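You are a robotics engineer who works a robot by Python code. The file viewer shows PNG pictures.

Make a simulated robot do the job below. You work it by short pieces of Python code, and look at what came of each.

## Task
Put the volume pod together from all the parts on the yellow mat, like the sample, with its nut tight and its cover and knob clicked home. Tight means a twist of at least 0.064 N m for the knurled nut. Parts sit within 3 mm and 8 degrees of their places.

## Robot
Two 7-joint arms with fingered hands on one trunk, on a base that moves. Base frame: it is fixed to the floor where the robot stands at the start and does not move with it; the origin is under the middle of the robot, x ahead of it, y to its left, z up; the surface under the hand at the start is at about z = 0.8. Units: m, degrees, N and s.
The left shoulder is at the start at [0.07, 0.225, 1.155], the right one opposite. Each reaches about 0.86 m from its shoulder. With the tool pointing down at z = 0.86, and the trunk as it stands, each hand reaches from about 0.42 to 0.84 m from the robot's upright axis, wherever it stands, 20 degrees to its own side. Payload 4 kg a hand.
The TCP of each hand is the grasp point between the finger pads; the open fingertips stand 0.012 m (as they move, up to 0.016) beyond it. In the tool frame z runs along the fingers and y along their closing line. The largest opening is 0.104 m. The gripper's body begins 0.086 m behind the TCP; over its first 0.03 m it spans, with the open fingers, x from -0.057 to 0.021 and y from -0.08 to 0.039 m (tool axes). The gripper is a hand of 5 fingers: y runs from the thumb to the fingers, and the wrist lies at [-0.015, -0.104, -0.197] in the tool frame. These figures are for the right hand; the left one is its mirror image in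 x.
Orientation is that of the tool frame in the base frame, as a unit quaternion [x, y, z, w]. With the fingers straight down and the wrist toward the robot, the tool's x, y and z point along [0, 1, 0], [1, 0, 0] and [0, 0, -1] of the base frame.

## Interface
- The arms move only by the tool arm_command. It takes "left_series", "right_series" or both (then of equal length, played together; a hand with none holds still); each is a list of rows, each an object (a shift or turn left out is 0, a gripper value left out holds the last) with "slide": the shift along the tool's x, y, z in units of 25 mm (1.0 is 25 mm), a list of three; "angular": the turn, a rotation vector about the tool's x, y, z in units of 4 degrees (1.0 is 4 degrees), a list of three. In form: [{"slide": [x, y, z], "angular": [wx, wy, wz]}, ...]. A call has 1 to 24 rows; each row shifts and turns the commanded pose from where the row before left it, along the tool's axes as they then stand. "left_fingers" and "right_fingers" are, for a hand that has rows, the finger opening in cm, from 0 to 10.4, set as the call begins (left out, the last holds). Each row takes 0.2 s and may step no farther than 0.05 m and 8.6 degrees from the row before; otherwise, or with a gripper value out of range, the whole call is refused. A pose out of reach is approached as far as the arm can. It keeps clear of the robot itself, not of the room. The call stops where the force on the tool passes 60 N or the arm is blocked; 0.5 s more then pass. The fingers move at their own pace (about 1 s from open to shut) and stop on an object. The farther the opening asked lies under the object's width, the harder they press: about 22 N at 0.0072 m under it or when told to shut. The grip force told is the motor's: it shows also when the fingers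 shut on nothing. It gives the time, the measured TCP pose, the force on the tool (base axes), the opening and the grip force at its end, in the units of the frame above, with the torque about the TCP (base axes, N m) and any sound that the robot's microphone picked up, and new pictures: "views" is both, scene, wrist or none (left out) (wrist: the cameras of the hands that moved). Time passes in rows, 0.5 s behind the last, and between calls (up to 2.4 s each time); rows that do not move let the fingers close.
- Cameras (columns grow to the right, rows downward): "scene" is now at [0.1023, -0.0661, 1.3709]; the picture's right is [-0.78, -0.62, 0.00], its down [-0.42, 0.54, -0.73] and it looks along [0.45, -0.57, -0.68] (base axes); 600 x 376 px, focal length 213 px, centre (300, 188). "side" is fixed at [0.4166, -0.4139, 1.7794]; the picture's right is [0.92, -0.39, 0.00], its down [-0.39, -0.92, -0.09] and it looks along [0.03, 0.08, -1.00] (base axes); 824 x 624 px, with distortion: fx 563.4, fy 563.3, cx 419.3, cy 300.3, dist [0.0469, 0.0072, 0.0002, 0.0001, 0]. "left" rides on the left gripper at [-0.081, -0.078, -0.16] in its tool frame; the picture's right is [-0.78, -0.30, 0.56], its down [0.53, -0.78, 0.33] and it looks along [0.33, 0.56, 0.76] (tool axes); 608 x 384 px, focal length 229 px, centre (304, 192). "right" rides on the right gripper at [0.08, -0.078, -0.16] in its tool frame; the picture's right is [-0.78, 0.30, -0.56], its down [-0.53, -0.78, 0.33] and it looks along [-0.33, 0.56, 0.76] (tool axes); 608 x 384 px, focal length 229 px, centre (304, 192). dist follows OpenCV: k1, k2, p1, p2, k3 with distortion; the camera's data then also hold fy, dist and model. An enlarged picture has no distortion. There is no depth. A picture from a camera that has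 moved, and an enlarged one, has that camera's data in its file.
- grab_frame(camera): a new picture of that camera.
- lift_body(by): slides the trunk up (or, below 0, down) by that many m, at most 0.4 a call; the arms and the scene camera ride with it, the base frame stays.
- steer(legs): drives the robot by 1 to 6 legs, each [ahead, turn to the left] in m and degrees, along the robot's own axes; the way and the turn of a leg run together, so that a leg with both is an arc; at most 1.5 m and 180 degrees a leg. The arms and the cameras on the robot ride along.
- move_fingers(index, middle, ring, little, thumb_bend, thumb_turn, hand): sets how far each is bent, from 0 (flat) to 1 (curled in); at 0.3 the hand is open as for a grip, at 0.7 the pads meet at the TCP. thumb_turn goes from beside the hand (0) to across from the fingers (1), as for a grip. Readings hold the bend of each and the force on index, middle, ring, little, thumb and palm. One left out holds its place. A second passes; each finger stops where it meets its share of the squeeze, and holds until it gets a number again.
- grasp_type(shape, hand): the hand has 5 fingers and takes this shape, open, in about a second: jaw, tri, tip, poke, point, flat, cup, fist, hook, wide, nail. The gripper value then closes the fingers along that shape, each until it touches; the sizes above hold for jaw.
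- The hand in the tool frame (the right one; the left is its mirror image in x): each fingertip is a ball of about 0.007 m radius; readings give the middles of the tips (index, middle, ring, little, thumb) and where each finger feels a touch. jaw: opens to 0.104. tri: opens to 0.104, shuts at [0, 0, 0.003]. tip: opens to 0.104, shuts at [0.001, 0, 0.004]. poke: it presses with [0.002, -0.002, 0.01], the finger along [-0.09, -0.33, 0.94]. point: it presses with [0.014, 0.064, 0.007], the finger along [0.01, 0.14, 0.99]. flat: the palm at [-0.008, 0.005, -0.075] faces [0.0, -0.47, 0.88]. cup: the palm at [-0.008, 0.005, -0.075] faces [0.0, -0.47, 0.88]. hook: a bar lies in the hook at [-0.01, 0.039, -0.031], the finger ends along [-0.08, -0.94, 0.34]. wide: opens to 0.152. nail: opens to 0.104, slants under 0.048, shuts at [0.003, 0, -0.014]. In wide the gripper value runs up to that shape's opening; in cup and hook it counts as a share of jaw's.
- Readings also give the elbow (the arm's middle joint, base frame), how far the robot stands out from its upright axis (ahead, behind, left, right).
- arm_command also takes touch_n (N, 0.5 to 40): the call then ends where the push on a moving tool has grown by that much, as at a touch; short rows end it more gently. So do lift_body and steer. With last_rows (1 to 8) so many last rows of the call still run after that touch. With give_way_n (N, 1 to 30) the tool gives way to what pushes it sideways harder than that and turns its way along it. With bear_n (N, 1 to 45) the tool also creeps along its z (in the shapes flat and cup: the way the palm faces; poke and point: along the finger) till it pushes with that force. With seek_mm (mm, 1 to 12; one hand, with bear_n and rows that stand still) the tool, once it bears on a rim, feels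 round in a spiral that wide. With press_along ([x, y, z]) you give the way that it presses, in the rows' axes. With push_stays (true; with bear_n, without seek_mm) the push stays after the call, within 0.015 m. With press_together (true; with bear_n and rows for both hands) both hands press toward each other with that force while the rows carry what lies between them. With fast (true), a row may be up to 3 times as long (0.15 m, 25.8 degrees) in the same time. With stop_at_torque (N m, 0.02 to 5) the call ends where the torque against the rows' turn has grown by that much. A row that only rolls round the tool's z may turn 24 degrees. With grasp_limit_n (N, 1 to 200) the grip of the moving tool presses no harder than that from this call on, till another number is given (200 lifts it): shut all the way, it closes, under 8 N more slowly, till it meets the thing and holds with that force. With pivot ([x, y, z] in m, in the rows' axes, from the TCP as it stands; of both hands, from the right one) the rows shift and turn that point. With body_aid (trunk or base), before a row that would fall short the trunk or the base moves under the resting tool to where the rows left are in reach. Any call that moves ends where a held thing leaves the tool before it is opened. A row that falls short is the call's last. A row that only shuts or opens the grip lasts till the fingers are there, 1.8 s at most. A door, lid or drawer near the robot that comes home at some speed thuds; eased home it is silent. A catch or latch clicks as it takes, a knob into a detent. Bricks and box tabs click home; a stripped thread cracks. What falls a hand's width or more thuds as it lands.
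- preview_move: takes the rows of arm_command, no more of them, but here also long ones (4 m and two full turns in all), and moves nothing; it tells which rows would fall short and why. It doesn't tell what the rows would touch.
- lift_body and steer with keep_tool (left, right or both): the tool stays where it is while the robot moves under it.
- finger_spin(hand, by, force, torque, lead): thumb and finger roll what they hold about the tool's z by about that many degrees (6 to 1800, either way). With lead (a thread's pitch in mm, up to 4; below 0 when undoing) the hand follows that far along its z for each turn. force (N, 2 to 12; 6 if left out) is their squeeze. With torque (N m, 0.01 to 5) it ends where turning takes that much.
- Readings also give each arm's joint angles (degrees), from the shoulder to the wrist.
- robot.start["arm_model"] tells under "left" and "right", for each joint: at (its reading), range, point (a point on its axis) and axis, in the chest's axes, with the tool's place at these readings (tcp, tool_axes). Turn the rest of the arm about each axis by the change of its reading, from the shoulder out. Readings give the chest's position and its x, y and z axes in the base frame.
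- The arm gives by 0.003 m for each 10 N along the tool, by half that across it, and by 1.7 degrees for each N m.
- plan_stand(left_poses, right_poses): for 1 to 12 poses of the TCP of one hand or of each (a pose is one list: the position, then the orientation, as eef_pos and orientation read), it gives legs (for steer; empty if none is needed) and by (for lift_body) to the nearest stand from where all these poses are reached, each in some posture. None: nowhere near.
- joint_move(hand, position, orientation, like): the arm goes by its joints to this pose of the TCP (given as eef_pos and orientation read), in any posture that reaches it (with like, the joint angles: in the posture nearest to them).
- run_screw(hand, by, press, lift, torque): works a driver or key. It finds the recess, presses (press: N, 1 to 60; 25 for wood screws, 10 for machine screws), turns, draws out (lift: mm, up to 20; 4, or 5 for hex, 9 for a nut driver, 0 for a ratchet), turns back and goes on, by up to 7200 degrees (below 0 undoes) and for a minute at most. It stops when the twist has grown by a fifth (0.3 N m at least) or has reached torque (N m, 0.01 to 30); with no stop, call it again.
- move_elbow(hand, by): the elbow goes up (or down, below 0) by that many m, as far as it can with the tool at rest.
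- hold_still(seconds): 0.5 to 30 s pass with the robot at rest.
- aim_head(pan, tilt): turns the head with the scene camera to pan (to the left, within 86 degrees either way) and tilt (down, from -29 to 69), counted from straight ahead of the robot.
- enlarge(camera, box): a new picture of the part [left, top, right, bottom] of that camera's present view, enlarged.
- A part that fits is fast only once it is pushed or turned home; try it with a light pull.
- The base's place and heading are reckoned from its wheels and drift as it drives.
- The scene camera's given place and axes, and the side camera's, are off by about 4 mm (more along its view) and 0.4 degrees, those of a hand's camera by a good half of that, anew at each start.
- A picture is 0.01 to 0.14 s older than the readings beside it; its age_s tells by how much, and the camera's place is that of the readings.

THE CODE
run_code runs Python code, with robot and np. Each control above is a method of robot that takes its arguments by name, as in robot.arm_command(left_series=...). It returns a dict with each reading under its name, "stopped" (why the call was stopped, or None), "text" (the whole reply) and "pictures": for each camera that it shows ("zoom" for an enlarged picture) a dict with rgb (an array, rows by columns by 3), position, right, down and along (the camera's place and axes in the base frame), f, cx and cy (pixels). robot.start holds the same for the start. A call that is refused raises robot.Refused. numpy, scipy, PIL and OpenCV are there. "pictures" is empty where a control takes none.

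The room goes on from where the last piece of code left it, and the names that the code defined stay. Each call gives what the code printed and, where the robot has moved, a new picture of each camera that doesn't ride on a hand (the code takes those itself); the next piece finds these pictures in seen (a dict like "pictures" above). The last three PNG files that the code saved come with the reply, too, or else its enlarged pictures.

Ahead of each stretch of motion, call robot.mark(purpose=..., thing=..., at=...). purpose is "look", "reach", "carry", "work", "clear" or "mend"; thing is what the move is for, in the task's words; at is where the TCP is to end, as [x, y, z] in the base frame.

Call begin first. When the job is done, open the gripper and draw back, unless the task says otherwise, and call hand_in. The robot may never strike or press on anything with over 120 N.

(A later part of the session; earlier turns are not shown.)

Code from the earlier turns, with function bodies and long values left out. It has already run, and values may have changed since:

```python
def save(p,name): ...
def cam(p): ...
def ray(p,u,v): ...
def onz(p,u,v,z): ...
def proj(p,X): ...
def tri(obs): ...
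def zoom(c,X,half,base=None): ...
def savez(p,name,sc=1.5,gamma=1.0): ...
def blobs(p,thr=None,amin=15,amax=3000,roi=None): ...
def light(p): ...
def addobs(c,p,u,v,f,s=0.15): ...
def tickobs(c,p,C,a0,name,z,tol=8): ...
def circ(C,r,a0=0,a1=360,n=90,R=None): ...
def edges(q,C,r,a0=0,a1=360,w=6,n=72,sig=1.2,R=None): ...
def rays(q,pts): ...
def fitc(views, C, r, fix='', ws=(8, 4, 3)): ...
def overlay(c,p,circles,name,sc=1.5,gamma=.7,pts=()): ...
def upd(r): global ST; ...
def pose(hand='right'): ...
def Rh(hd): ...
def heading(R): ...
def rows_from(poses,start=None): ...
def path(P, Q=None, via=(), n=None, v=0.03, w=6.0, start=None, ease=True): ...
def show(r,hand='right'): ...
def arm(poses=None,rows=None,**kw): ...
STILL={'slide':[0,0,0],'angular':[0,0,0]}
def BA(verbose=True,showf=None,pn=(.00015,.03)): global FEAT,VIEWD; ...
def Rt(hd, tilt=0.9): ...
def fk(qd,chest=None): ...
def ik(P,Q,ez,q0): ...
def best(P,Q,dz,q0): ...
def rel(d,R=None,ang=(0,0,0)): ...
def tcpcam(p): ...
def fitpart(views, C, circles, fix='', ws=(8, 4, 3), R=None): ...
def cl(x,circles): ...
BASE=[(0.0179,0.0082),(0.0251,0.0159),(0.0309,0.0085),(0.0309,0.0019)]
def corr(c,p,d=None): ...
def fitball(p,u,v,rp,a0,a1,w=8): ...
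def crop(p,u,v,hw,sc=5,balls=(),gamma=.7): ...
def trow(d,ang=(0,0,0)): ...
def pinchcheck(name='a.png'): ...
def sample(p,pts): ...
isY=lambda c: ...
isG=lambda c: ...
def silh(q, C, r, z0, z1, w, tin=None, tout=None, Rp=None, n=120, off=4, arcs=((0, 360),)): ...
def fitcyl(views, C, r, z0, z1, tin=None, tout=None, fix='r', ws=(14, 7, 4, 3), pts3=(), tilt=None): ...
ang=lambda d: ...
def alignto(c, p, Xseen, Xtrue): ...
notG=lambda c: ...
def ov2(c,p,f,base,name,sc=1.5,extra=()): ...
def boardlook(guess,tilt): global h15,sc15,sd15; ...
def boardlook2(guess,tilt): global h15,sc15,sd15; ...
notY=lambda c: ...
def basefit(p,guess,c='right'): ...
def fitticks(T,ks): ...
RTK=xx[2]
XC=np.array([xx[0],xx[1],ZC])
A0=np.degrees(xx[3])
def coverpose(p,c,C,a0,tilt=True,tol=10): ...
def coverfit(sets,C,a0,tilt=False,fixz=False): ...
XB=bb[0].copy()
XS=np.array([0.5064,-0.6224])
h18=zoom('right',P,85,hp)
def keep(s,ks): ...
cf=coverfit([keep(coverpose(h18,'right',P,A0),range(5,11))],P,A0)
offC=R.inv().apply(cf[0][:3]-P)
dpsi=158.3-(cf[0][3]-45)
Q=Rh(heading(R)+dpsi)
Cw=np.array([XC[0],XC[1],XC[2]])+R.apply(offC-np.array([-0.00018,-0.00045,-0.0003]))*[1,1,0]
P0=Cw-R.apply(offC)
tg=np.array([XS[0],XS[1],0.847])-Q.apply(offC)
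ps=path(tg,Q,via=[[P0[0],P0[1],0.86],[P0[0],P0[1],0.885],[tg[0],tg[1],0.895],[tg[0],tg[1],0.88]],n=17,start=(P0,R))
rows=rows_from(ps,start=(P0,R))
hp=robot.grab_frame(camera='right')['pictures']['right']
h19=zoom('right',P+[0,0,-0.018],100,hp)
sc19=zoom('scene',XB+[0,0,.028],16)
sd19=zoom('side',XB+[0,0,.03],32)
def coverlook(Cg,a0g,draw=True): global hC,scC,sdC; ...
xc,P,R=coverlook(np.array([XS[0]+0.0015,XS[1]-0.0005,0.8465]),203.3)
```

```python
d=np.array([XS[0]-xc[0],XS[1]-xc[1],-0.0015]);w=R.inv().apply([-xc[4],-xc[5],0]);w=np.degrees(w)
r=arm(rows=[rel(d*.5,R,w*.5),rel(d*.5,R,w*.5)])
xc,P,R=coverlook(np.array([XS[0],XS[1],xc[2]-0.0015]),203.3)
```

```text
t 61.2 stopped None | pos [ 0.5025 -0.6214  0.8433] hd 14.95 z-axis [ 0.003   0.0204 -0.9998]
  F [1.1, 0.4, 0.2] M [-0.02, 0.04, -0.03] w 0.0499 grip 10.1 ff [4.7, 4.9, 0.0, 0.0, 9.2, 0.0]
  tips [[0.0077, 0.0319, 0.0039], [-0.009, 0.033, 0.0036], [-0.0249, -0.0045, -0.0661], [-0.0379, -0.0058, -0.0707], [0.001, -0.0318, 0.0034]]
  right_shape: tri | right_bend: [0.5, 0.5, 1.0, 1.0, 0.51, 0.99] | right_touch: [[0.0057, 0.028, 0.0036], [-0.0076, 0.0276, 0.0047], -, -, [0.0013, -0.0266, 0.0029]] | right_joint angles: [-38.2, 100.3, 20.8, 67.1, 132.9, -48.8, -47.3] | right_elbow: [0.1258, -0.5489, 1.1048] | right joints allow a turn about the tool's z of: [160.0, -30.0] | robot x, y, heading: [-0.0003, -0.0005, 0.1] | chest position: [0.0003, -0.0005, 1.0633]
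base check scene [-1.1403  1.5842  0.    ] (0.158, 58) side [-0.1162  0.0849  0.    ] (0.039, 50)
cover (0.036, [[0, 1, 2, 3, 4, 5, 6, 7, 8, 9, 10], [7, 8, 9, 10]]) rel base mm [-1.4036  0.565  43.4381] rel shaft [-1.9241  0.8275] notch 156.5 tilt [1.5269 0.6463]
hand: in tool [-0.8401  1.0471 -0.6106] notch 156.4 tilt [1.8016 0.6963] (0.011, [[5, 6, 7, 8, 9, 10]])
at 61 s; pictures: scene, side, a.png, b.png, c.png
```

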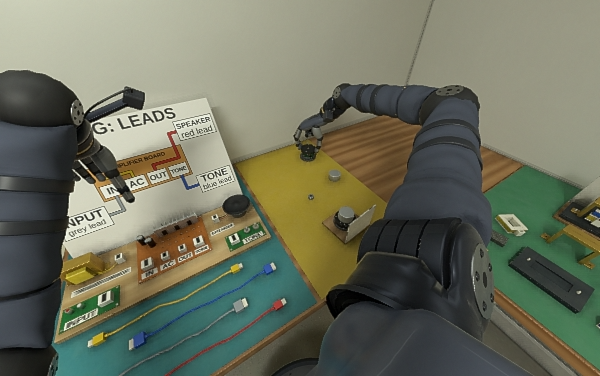

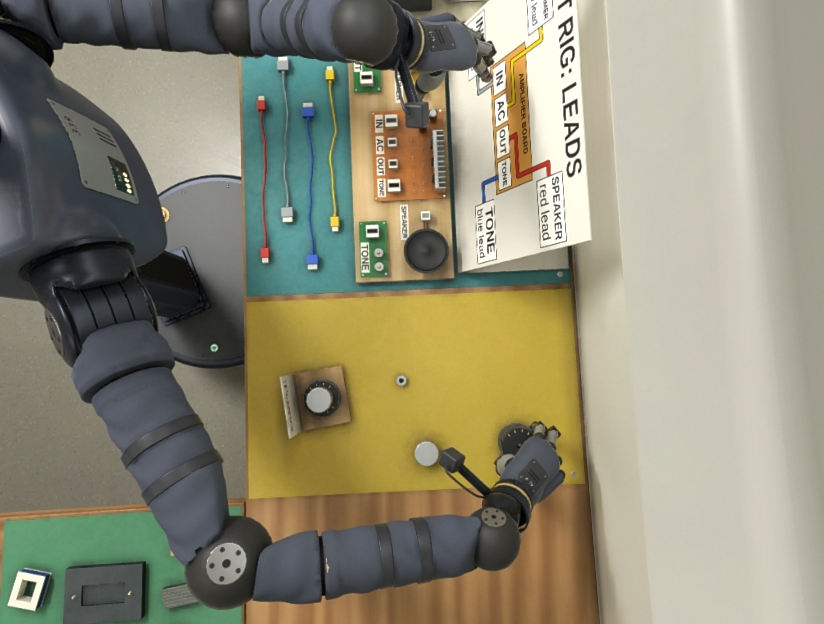

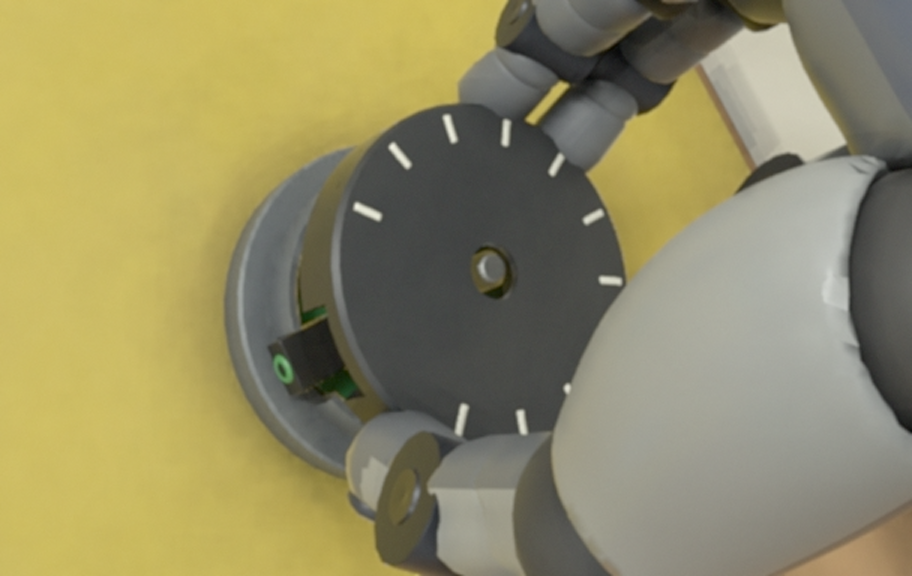

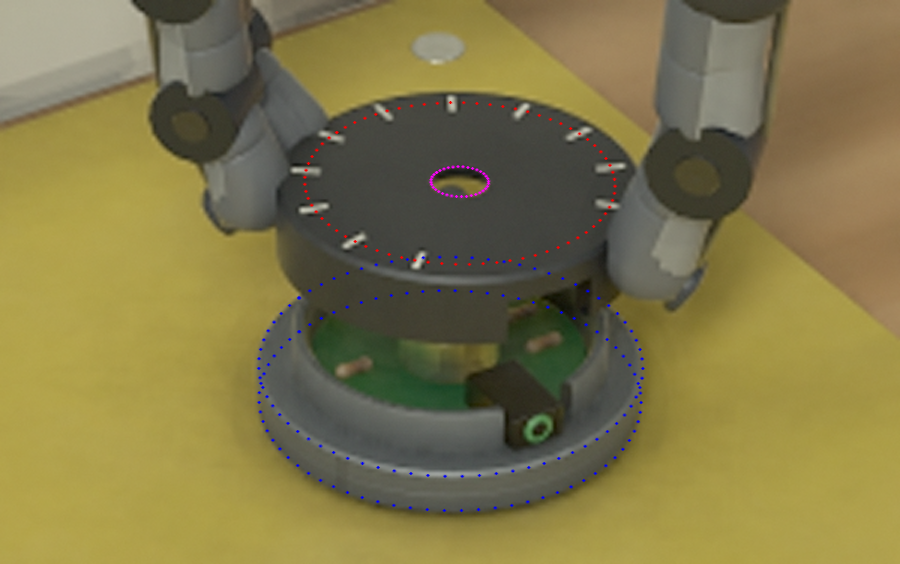

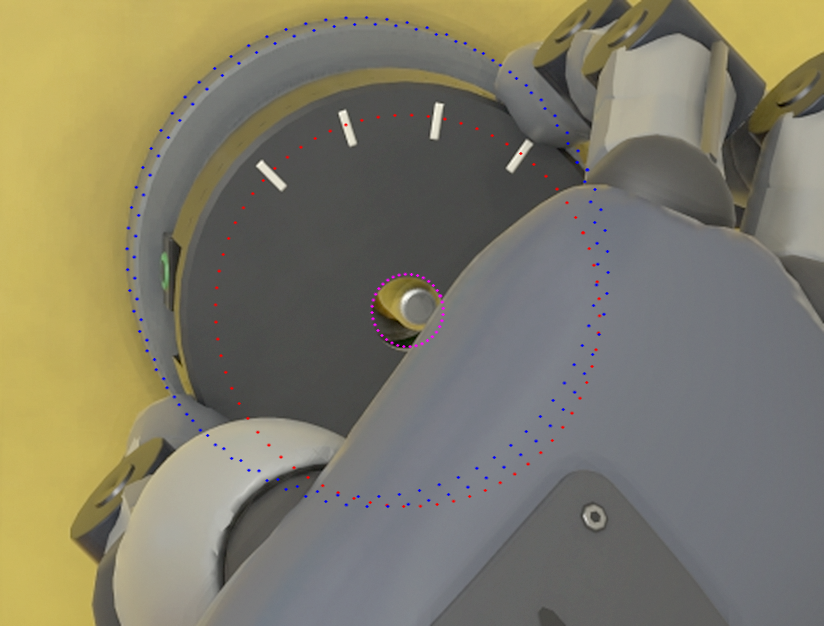

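```python
d=np.array([XS[0]-xc[0],XS[1]-xc[1],0])*0.8;w=np.degrees(R.inv().apply([-xc[4]*.8,-xc[5]*.8,np.radians(158.3-(xc[3]-45))]))
r=arm(rows=[rel(d/3,R,w/3)]*3)
xc,P,R=coverlook(np.array([XS[0],XS[1],xc[2]]),203.3)
```

```text
t 62.1 stopped None | pos [ 0.5045 -0.623   0.8432] hd 16.67 z-axis [ 0.012   0.006  -0.9999]
  F [-0.5, 0.0, -0.1] M [0.01, 0.01, -0.01] w 0.0495 grip 10.4 ff [4.5, 5.1, 0.0, 0.0, 9.4, 0.1]
  tips [[0.0096, 0.0323, 0.0037], [-0.009, 0.033, 0.0036], [-0.0249, -0.0045, -0.0661], [-0.0379, -0.0058, -0.0707], [-0.0003, -0.0318, 0.0024]]
  right_shape: tri | right_bend: [0.51, 0.5, 1.0, 1.0, 0.51, 1.0] | right_touch: [[0.007, 0.0275, 0.0045], [-0.0076, 0.0281, 0.0039], -, -, [-0.0002, -0.0271, 0.0032]] | right_joint angles: [-38.4, 100.1, 21.3, 67.3, 132.9, -48.8, -49.4] | right_elbow: [0.1211, -0.5471, 1.1057] | right joints allow a turn about the tool's z of: [160.0, -30.0] | robot x, y, heading: [-0.0003, -0.0005, 0.1] | chest position: [0.0002, -0.0005, 1.0633]
base check scene [-0.5638  0.8952  0.    ] (0.091, 26) side [-0.1075  0.088   0.    ] (0.036, 50)
cover (0.054, [[0, 1, 2, 3, 4, 5, 6, 7, 8, 9, 10], [7, 8, 9, 10]]) rel base mm [ 0.0855 -0.2734 43.4923] rel shaft [-0.435  -0.0109] notch 159.7 tilt [1.4054 0.1773]
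hand: in tool [-1.3086  1.1672 -0.4481] notch 159.7 tilt [1.5181 0.0947] (0.01, [[5, 6, 7, 8, 9, 10]])
at 62 s; pictures: scene, side, a.png, b.png, c.png
```

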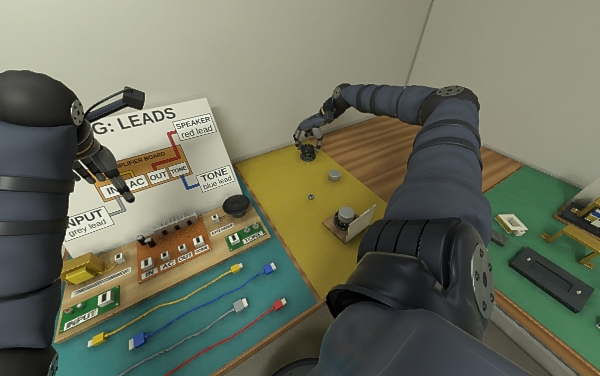

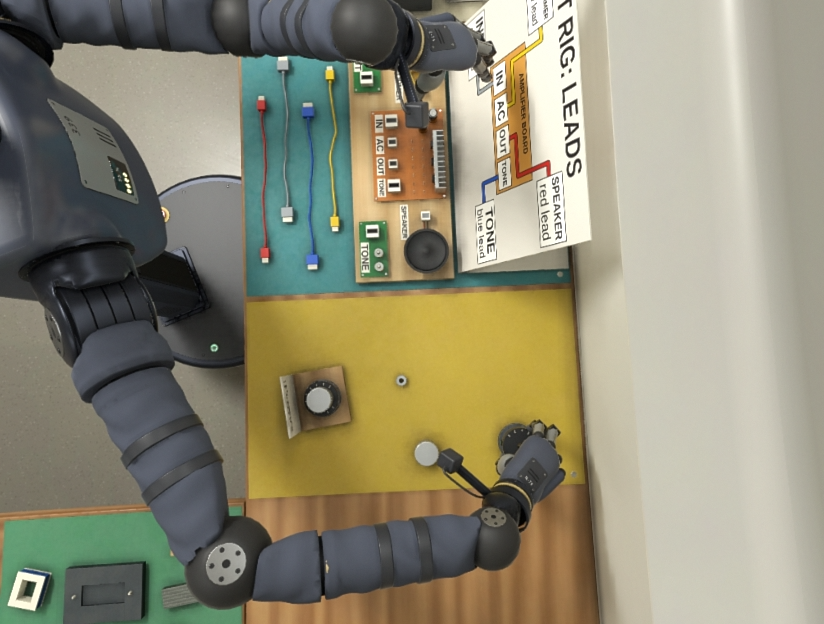

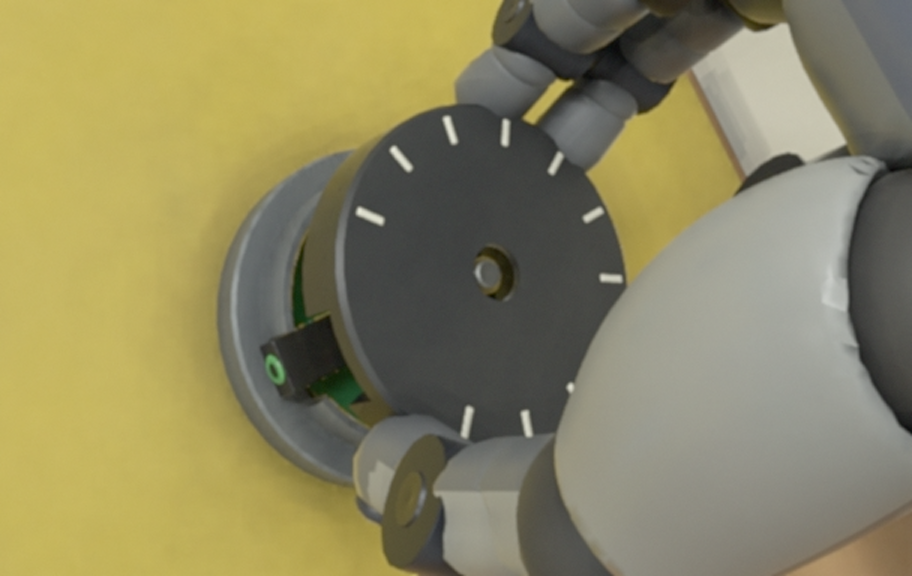

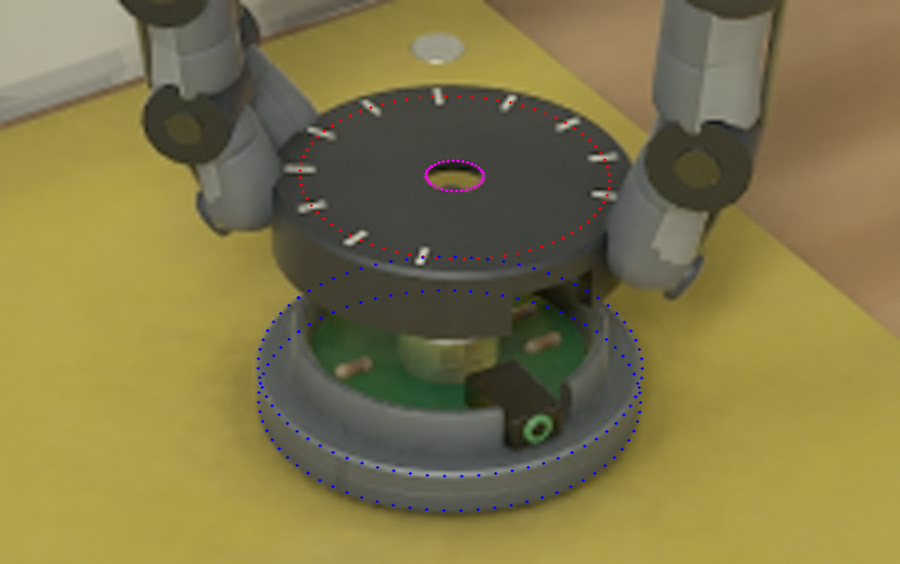

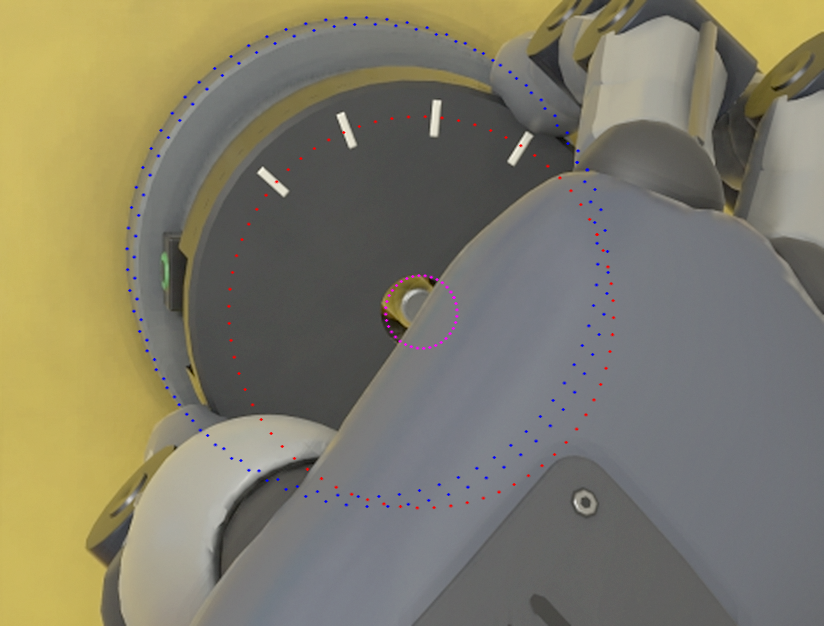

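```python
d=np.array([0.0005,0,-0.0102]);w=np.degrees(R.inv().apply([np.radians(-0.8),0,np.radians(-0.8)]))
r=arm(rows=[rel(d/6,R,w/6)]*6,touch_n=3)
xc,P,R=coverlook(np.array([XS[0],XS[1],xc[2]-0.0102]),203.8)
```

```text
t 63.8 stopped None | pos [ 0.5055 -0.6227  0.833 ] hd 16.10 z-axis [ 0.0096 -0.0172 -0.9998]
  F [-0.2, 0.0, 0.6] M [-0.02, 0.03, -0.03] w 0.0495 grip 10.0 ff [4.5, 5.1, 0.0, 0.1, 9.4, 0.0]
  tips [[0.0096, 0.0323, 0.0037], [-0.009, 0.033, 0.0036], [-0.0249, -0.0045, -0.0661], [-0.0379, -0.0058, -0.0707], [-0.0003, -0.0318, 0.0024]]
  right_shape: tri | right_bend: [0.51, 0.5, 1.0, 1.0, 0.51, 1.0] | right_touch: [[0.0067, 0.0277, 0.0044], [-0.0088, 0.0276, 0.0043], -, -, [-0.0011, -0.0262, 0.0028]] | right_joint angles: [-40.0, 100.7, 21.0, 67.8, 132.9, -46.3, -49.1] | right_elbow: [0.126, -0.5483, 1.1069] | right joints allow a turn about the tool's z of: [160.0, -30.0] | robot x, y, heading: [-0.0003, -0.0005, 0.1] | chest position: [0.0003, -0.0004, 1.0633]
base check scene [-0.3877  0.7861  0.    ] (0.065, 28) side [-0.0906  0.1014  0.    ] (0.033, 49)
cover (0.03, [[0, 1, 2, 3, 4, 5, 6, 7, 8, 9, 10], [3, 7, 8, 9, 10]]) rel base mm [ 1.921   0.0027 34.1188] rel shaft [1.4005 0.2652] notch 159.3 tilt [0.2168 0.2966]
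hand: in tool [-1.1766  1.0931 -0.6919] notch 159.3 tilt [0.3611 0.3795] (0.011, [[5, 6, 7, 8, 9, 10]])
at 64 s; pictures: scene, side, a.png, b.png, c.png
```

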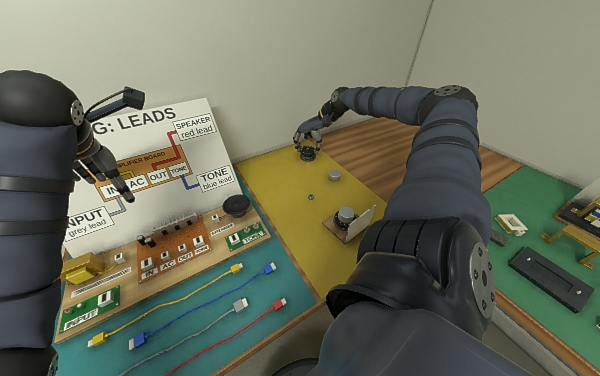

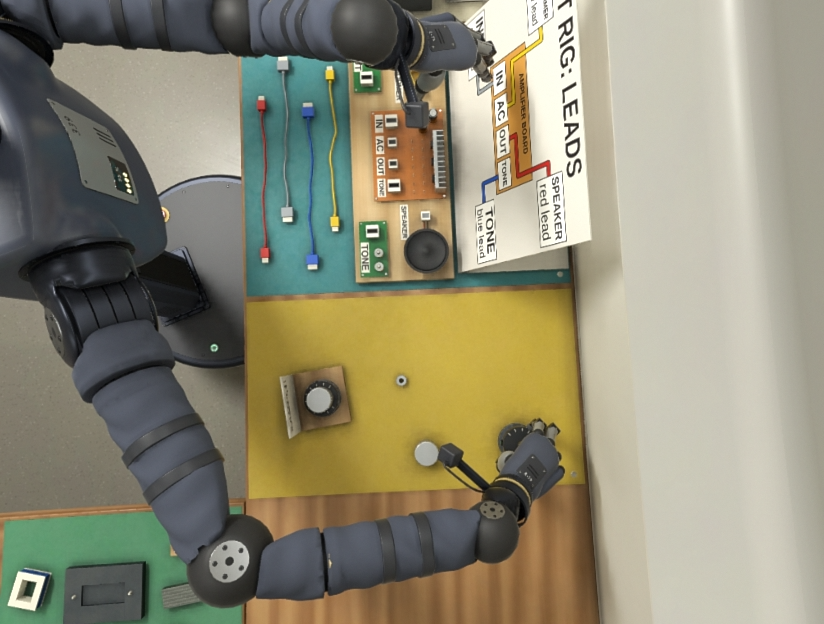

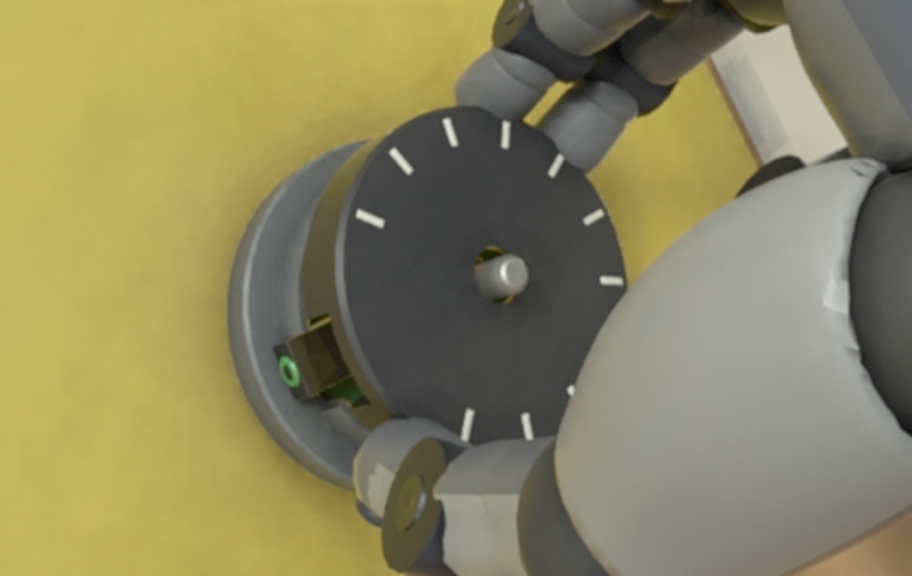

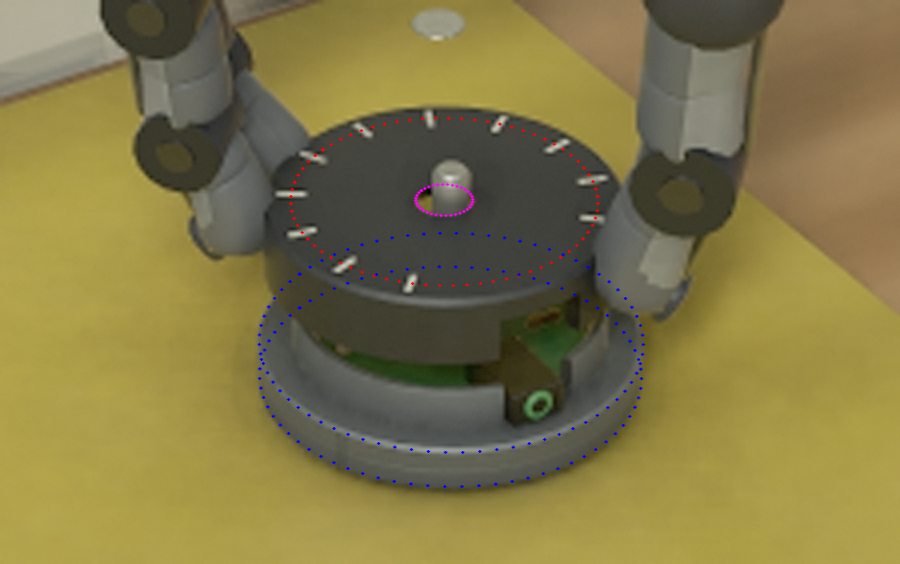

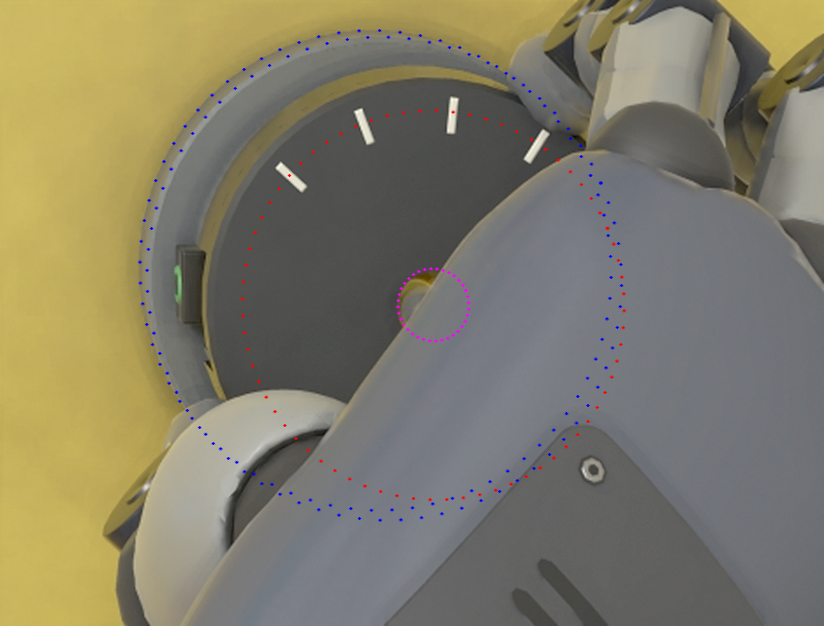

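```python
d=np.array([-0.0013,-0.0002,-0.0012])
r=arm(rows=[rel(d/3,R)]*3)
xc,P,R=coverlook(np.array([XS[0],XS[1],xc[2]-0.0012]),204.3)
```

```text
t 64.6 stopped None | pos [ 0.504  -0.6239  0.8325] hd 16.01 z-axis [ 0.0116 -0.0112 -0.9999]
  F [0.1, -0.8, 0.1] M [0.01, -0.02, 0.02] w 0.0495 grip 9.8 ff [4.5, 5.1, 0.1, 0.1, 9.4, 0.0]
  tips [[0.0096, 0.0323, 0.0037], [-0.009, 0.033, 0.0036], [-0.0249, -0.0045, -0.0661], [-0.0379, -0.0058, -0.0707], [-0.0003, -0.0318, 0.0024]]
  right_shape: tri | right_bend: [0.51, 0.5, 1.0, 1.0, 0.51, 1.0] | right_touch: [[0.0072, 0.0277, 0.0035], [-0.0078, 0.0279, 0.004], -, -, [-0.0008, -0.0271, 0.0033]] | right_joint angles: [-39.7, 100.2, 20.9, 68.0, 132.5, -46.4, -49.1] | right_elbow: [0.128, -0.5473, 1.1029] | right joints allow a turn about the tool's z of: [160.0, -30.0] | robot x, y, heading: [-0.0003, -0.0005, 0.1] | chest position: [0.0003, -0.0005, 1.0633]
base check scene [-0.4581  0.8344  0.    ] (0.083, 27) side [-0.0944  0.0996  0.    ] (0.039, 50)
cover (0.041, [[0, 1, 2, 3, 4, 5, 6, 7, 8, 9, 10], [3, 7, 8, 9, 10]]) rel base mm [ 0.0976 -0.9493 32.2782] rel shaft [-0.4229 -0.6869] notch 159.4 tilt [0.5488 0.3754]
hand: in tool [-1.173   1.0683 -0.7095] notch 159.2 tilt [0.6118 0.365 ] (0.008, [[5, 6, 7, 8, 9, 10]])
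at 65 s; pictures: scene, side, a.png, b.png, c.png
```

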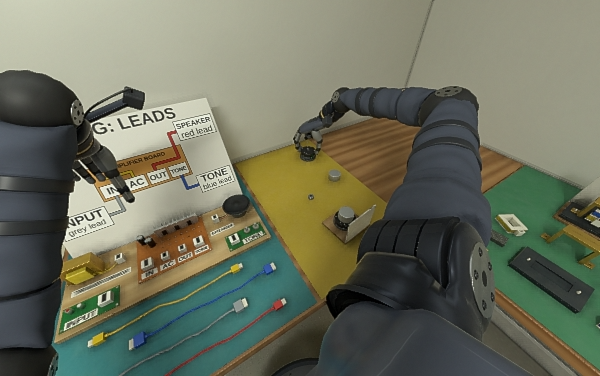

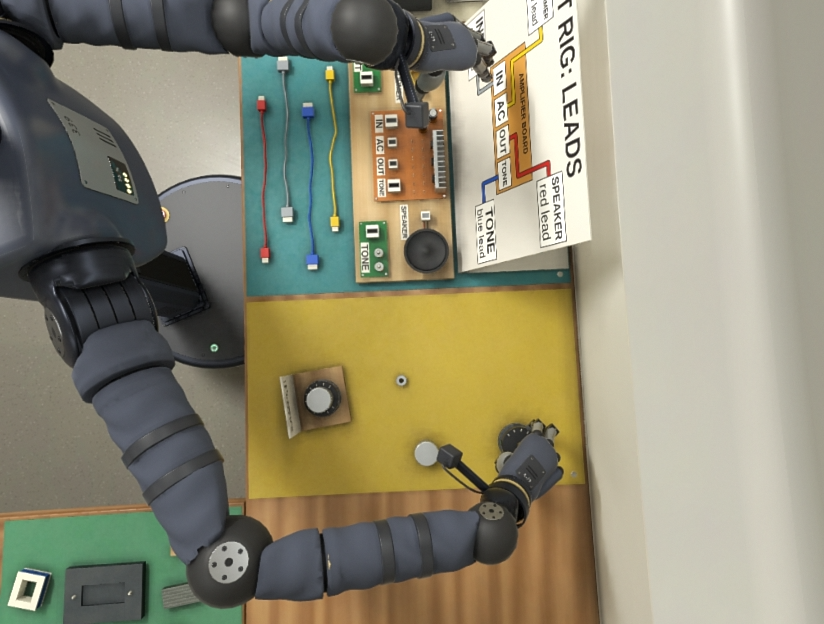

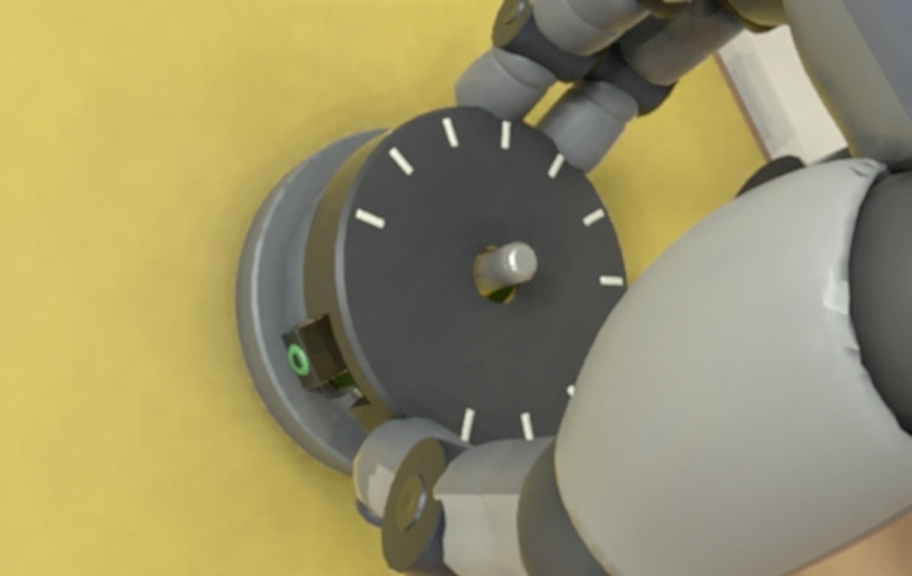

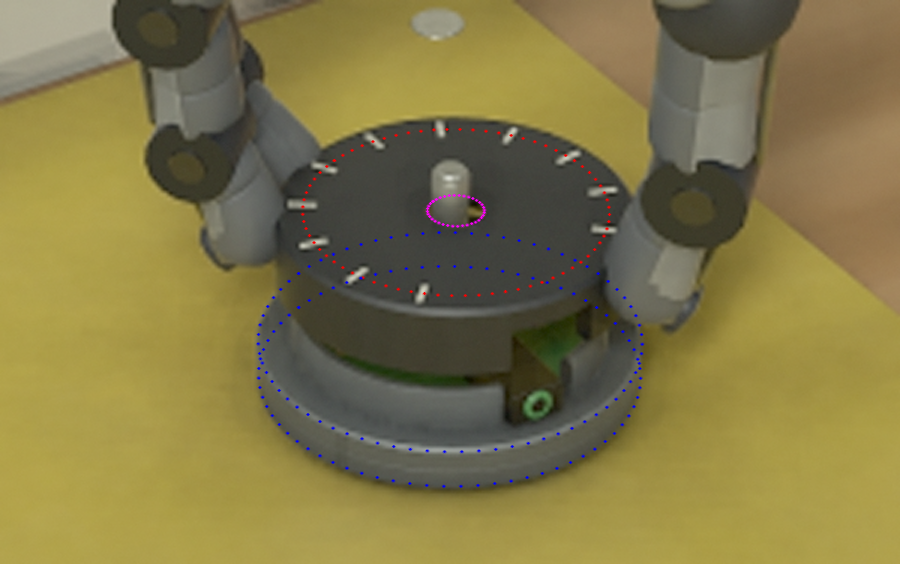

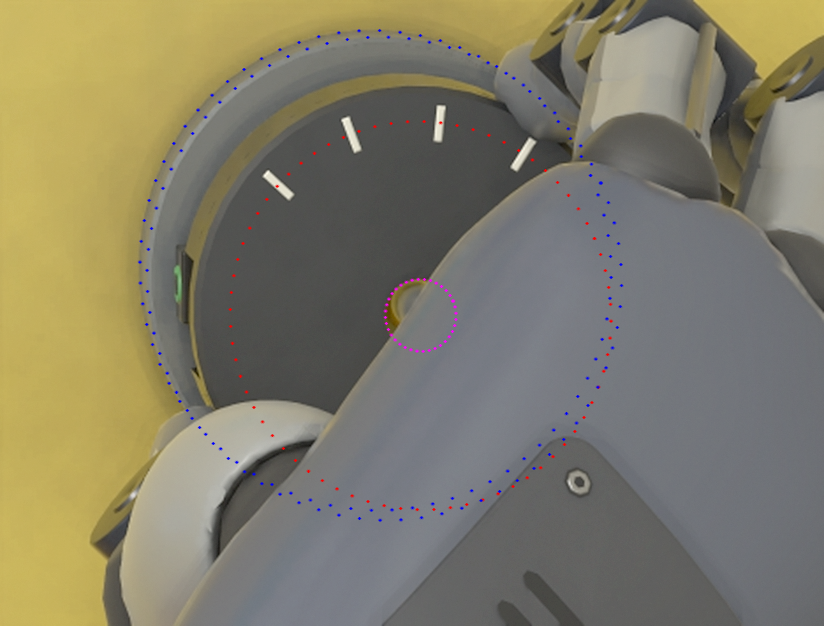

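```python
rows=[rel([0.0002,0.0006,-0.0002],R)]+[rel([0,0,-0.0009],R)]*14
r=arm(rows=rows,touch_n=3)
zg=xc[2]+(pose()[0][2]-0.8325)
xc,P,R=coverlook(np.array([XS[0],XS[1],zg]),204.3)
```

```text
t 68.3 stopped stopped in row 15 (right hand): the force on the tool changed by as much as was asked; the commanded pose now lies on the row's line, as far along as the tool got | pos [ 0.5039 -0.6219  0.8201] hd 16.17 z-axis [ 0.0116 -0.0112 -0.9999]
  F [0.7, 0.5, 0.9] M [0.03, -0.04, 0.01] w 0.0497 grip 9.7 ff [4.0, 5.7, 0.0, 0.0, 8.8, 0.1]
  tips [[0.0081, 0.0323, 0.0036], [-0.009, 0.033, 0.0036], [-0.0249, -0.0045, -0.0661], [-0.0379, -0.0058, -0.0707], [-0.0003, -0.0318, 0.0024]]
  right_shape: tri | right_bend: [0.5, 0.5, 1.0, 1.0, 0.51, 1.0] | right_touch: [[0.0058, 0.0273, 0.0047], [-0.008, 0.0279, 0.0042], -, -, [-0.001, -0.0268, 0.0029]] | right_joint angles: [-42.3, 100.4, 21.4, 68.0, 134.2, -44.7, -50.4] | right_elbow: [0.1286, -0.5476, 1.1009] | right joints allow a turn about the tool's z of: [150.0, -30.0] | robot x, y, heading: [-0.0003, -0.0005, 0.1] | chest position: [0.0004, -0.0004, 1.0633] | heard: snap | stopped in row 15 (right hand): the force on the tool changed by as much as was asked; the commanded pose now lies on the row's line, as far along as the tool got
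base check scene [-0.2531  0.7478  0.    ] (0.087, 27) side [-0.1156  0.0886  0.    ] (0.033, 41)
cover (0.034, [[0, 1, 2, 3, 5, 6, 7, 8, 9, 10], [3, 7, 8, 9, 10]]) rel base mm [ 0.3754 -0.1301 20.4489] rel shaft [-0.1451  0.1324] notch 159.2 tilt [-0.3394 -0.013 ]
hand: in tool [-1.2682  1.1501 -0.9213] notch 159.1 tilt [-0.0564  0.0869] (0.009, [[5, 6, 7, 8, 9, 10]])
at 68 s; pictures: scene, side, a.png, b.png, c.png
```

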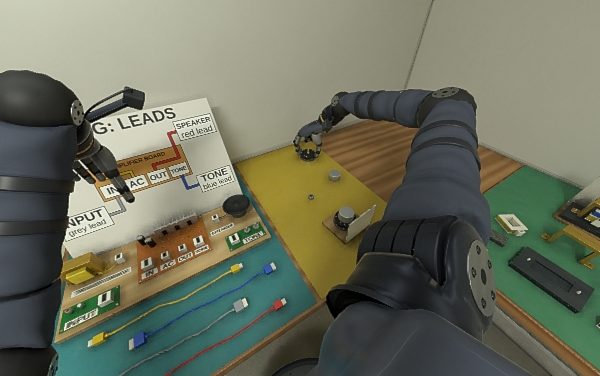

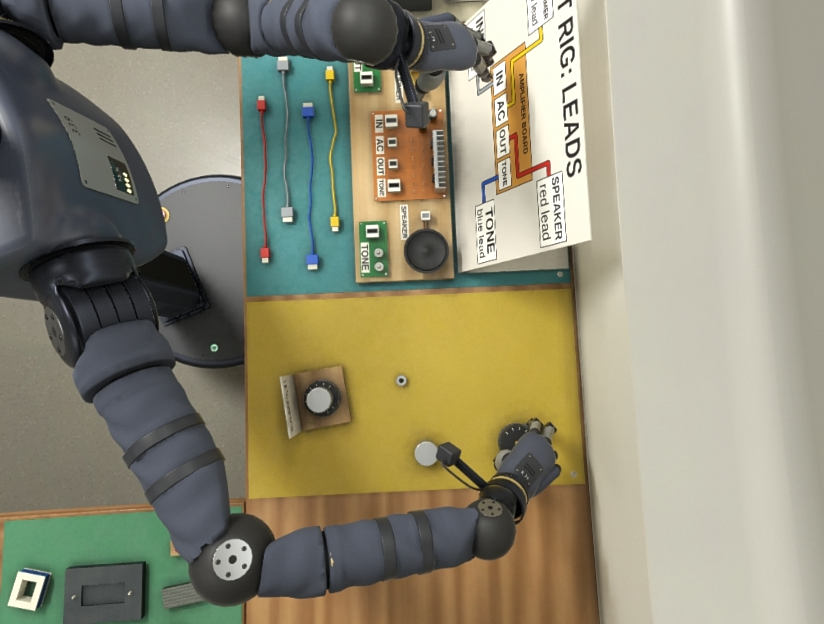

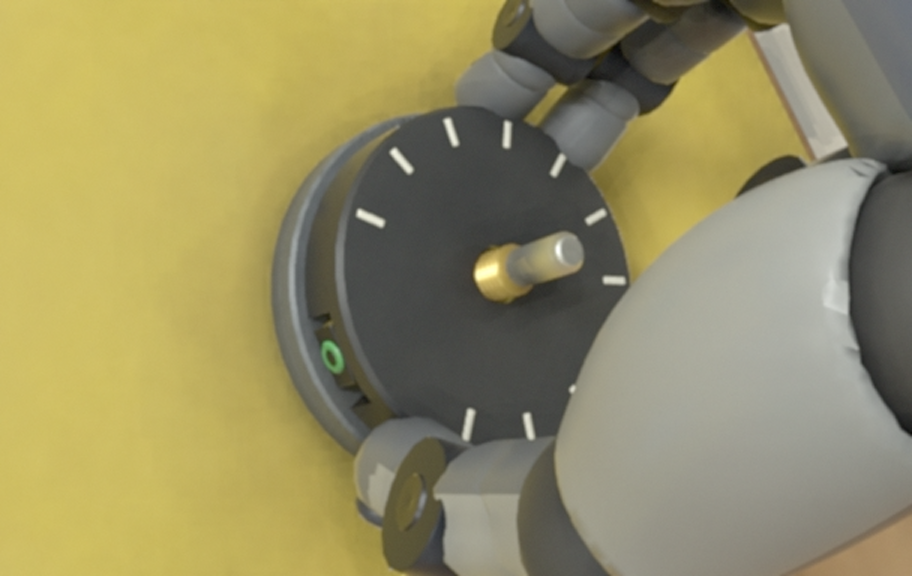

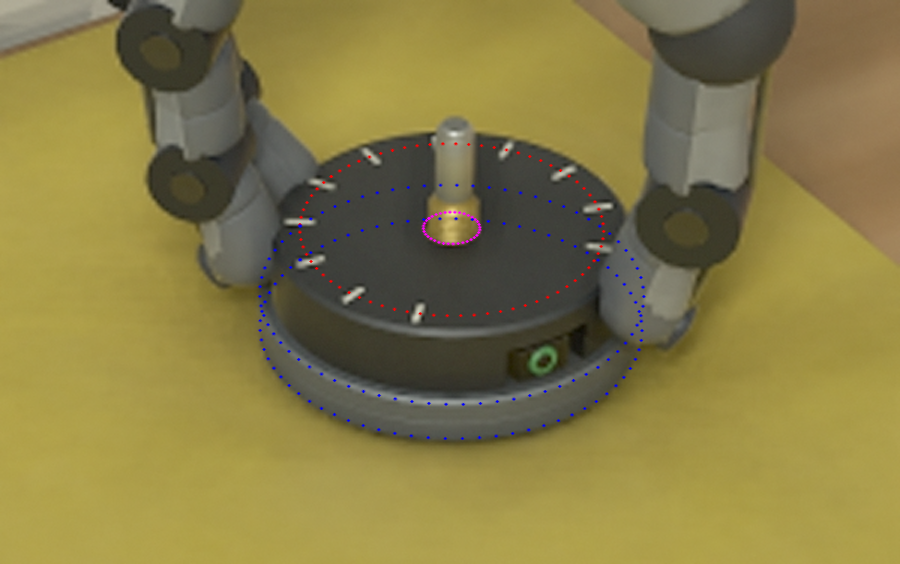

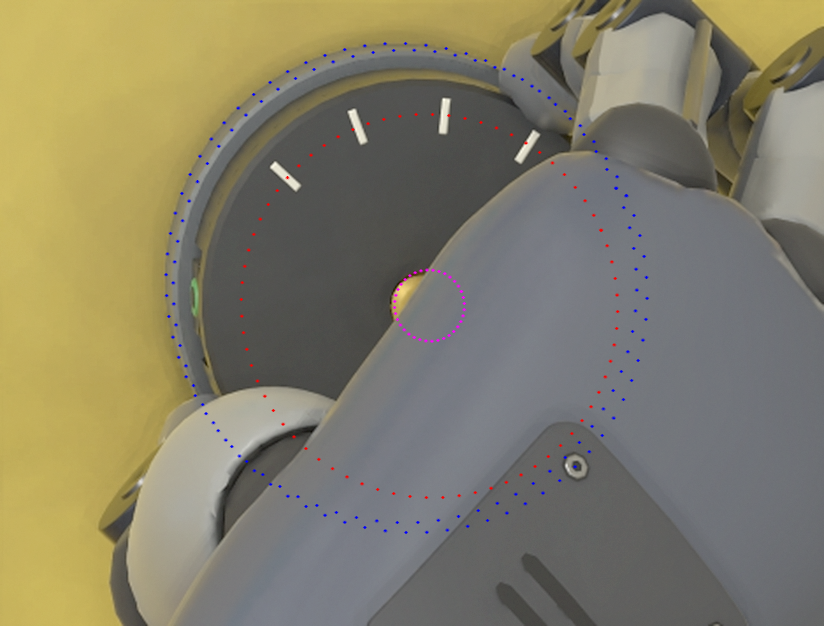

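```python
robot.mark(purpose="work",thing="cover",at=[0.505,-0.622,0.820])
r=arm(rows=[STILL]*4,bear_n=8,grasp_limit_n=14)
xc1,P,R=coverlook(xc[:3],204.2,draw=False)
r=arm(rows=[rel([0,0,0.0015],R)]*4+[STILL]*3)
xc2,P,R=coverlook(xc[:3]+[0,0,0.003],204.2)
```

```text
t 69.5 stopped None | pos [ 0.5037 -0.6212  0.8182] hd 16.01 z-axis [ 0.0148 -0.0136 -0.9998]
  F [0.3, -0.8, 8.0] M [0.01, -0.06, 0.03] w 0.0489 grip 12.2 ff [5.8, 7.5, 0.0, 0.1, 12.4, 0.0]
  tips [[0.0081, 0.0323, 0.0036], [-0.009, 0.033, 0.0036], [-0.0249, -0.0045, -0.0661], [-0.0379, -0.0058, -0.0707], [-0.0003, -0.0318, 0.0024]]
  right_mean force: [0.95, 0.45, 5.04] | right_shape: tri | right_bend: [0.51, 0.5, 1.0, 1.0, 0.52, 1.0] | right_touch: [[0.0071, 0.0284, 0.004], [-0.0081, 0.0289, 0.0024], -, -, [-0.0013, -0.0273, 0.0029]] | right_joint angles: [-42.8, 100.2, 21.6, 68.1, 134.6, -44.1, -50.9] | right_elbow: [0.1294, -0.5476, 1.0997] | right joints allow a turn about the tool's z of: [30.0, -30.0] | robot x, y, heading: [-0.0003, -0.0005, 0.1] | chest position: [0.0005, 0.0019, 1.0644]
base check scene [-0.3669  0.7133  0.    ] (0.08, 24) side [-0.1279  0.0908  0.    ] (0.036, 42)
cover (0.044, [[0, 1, 2, 3, 4, 5, 6, 7, 8, 9, 10], [3, 7, 8, 9, 10]]) rel base mm [-0.0431  0.1103 20.6806] rel shaft [-0.5636  0.3727] notch 159.4 tilt [-0.3685 -0.1   ]
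hand: in tool [-1.6179  1.3857 -2.145 ] notch 159.2 tilt [-0.0985 -0.1718] (0.004, [[5, 6, 7, 8, 9, 10]])
t 70.9 stopped None | pos [ 0.5028 -0.6226  0.8217] hd 16.10 z-axis [ 0.0076 -0.0132 -0.9999]
  F [2.3, 1.1, -0.9] M [0.0, 0.0, 0.01] w 0.0489 grip 12.1 ff [5.5, 6.6, 0.1, 0.1, 10.3, 0.1]
  tips [[0.0086, 0.0321, 0.0043], [-0.009, 0.033, 0.0036], [-0.0249, -0.0045, -0.0661], [-0.0379, -0.0058, -0.0707], [-0.0003, -0.0318, 0.0024]]
  right_mean force: [1.58, 1.14, -0.17] | right_shape: tri | right_bend: [0.5, 0.5, 1.0, 1.0, 0.52, 1.0] | right_touch: [[0.0069, 0.0288, 0.0035], [-0.0076, 0.0298, 0.0038], -, -, [-0.0003, -0.0262, 0.0029]] | right_joint angles: [-42.0, 100.1, 21.3, 68.1, 133.8, -44.9, -50.3] | right_elbow: [0.1256, -0.5484, 1.0997] | right joints allow a turn about the tool's z of: [150.0, -30.0] | robot x, y, heading: [-0.0003, -0.0005, 0.1] | chest position: [0.0004, -0.0007, 1.064]
base check scene [-1.9635  0.7804  0.    ] (0.135, 50) side [-0.8341 -0.4469  0.    ] (0.028, 39)
cover (0.084, [[0, 3, 4, 5, 6, 8, 9, 10], [3, 7, 8, 9, 10]]) rel base mm [-0.7616 -0.3867 21.8132] rel shaft [-1.2821 -0.1242] notch 159.2 tilt [-2.7719 -0.1095]
hand: in tool [-1.4056  1.5567 -0.7328] notch 158.9 tilt [-0.28    0.0958] (0.012, [[5, 6, 7, 8, 9, 10]])
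at 71 s; pictures: scene, side, a.png, b.png, c.png
```

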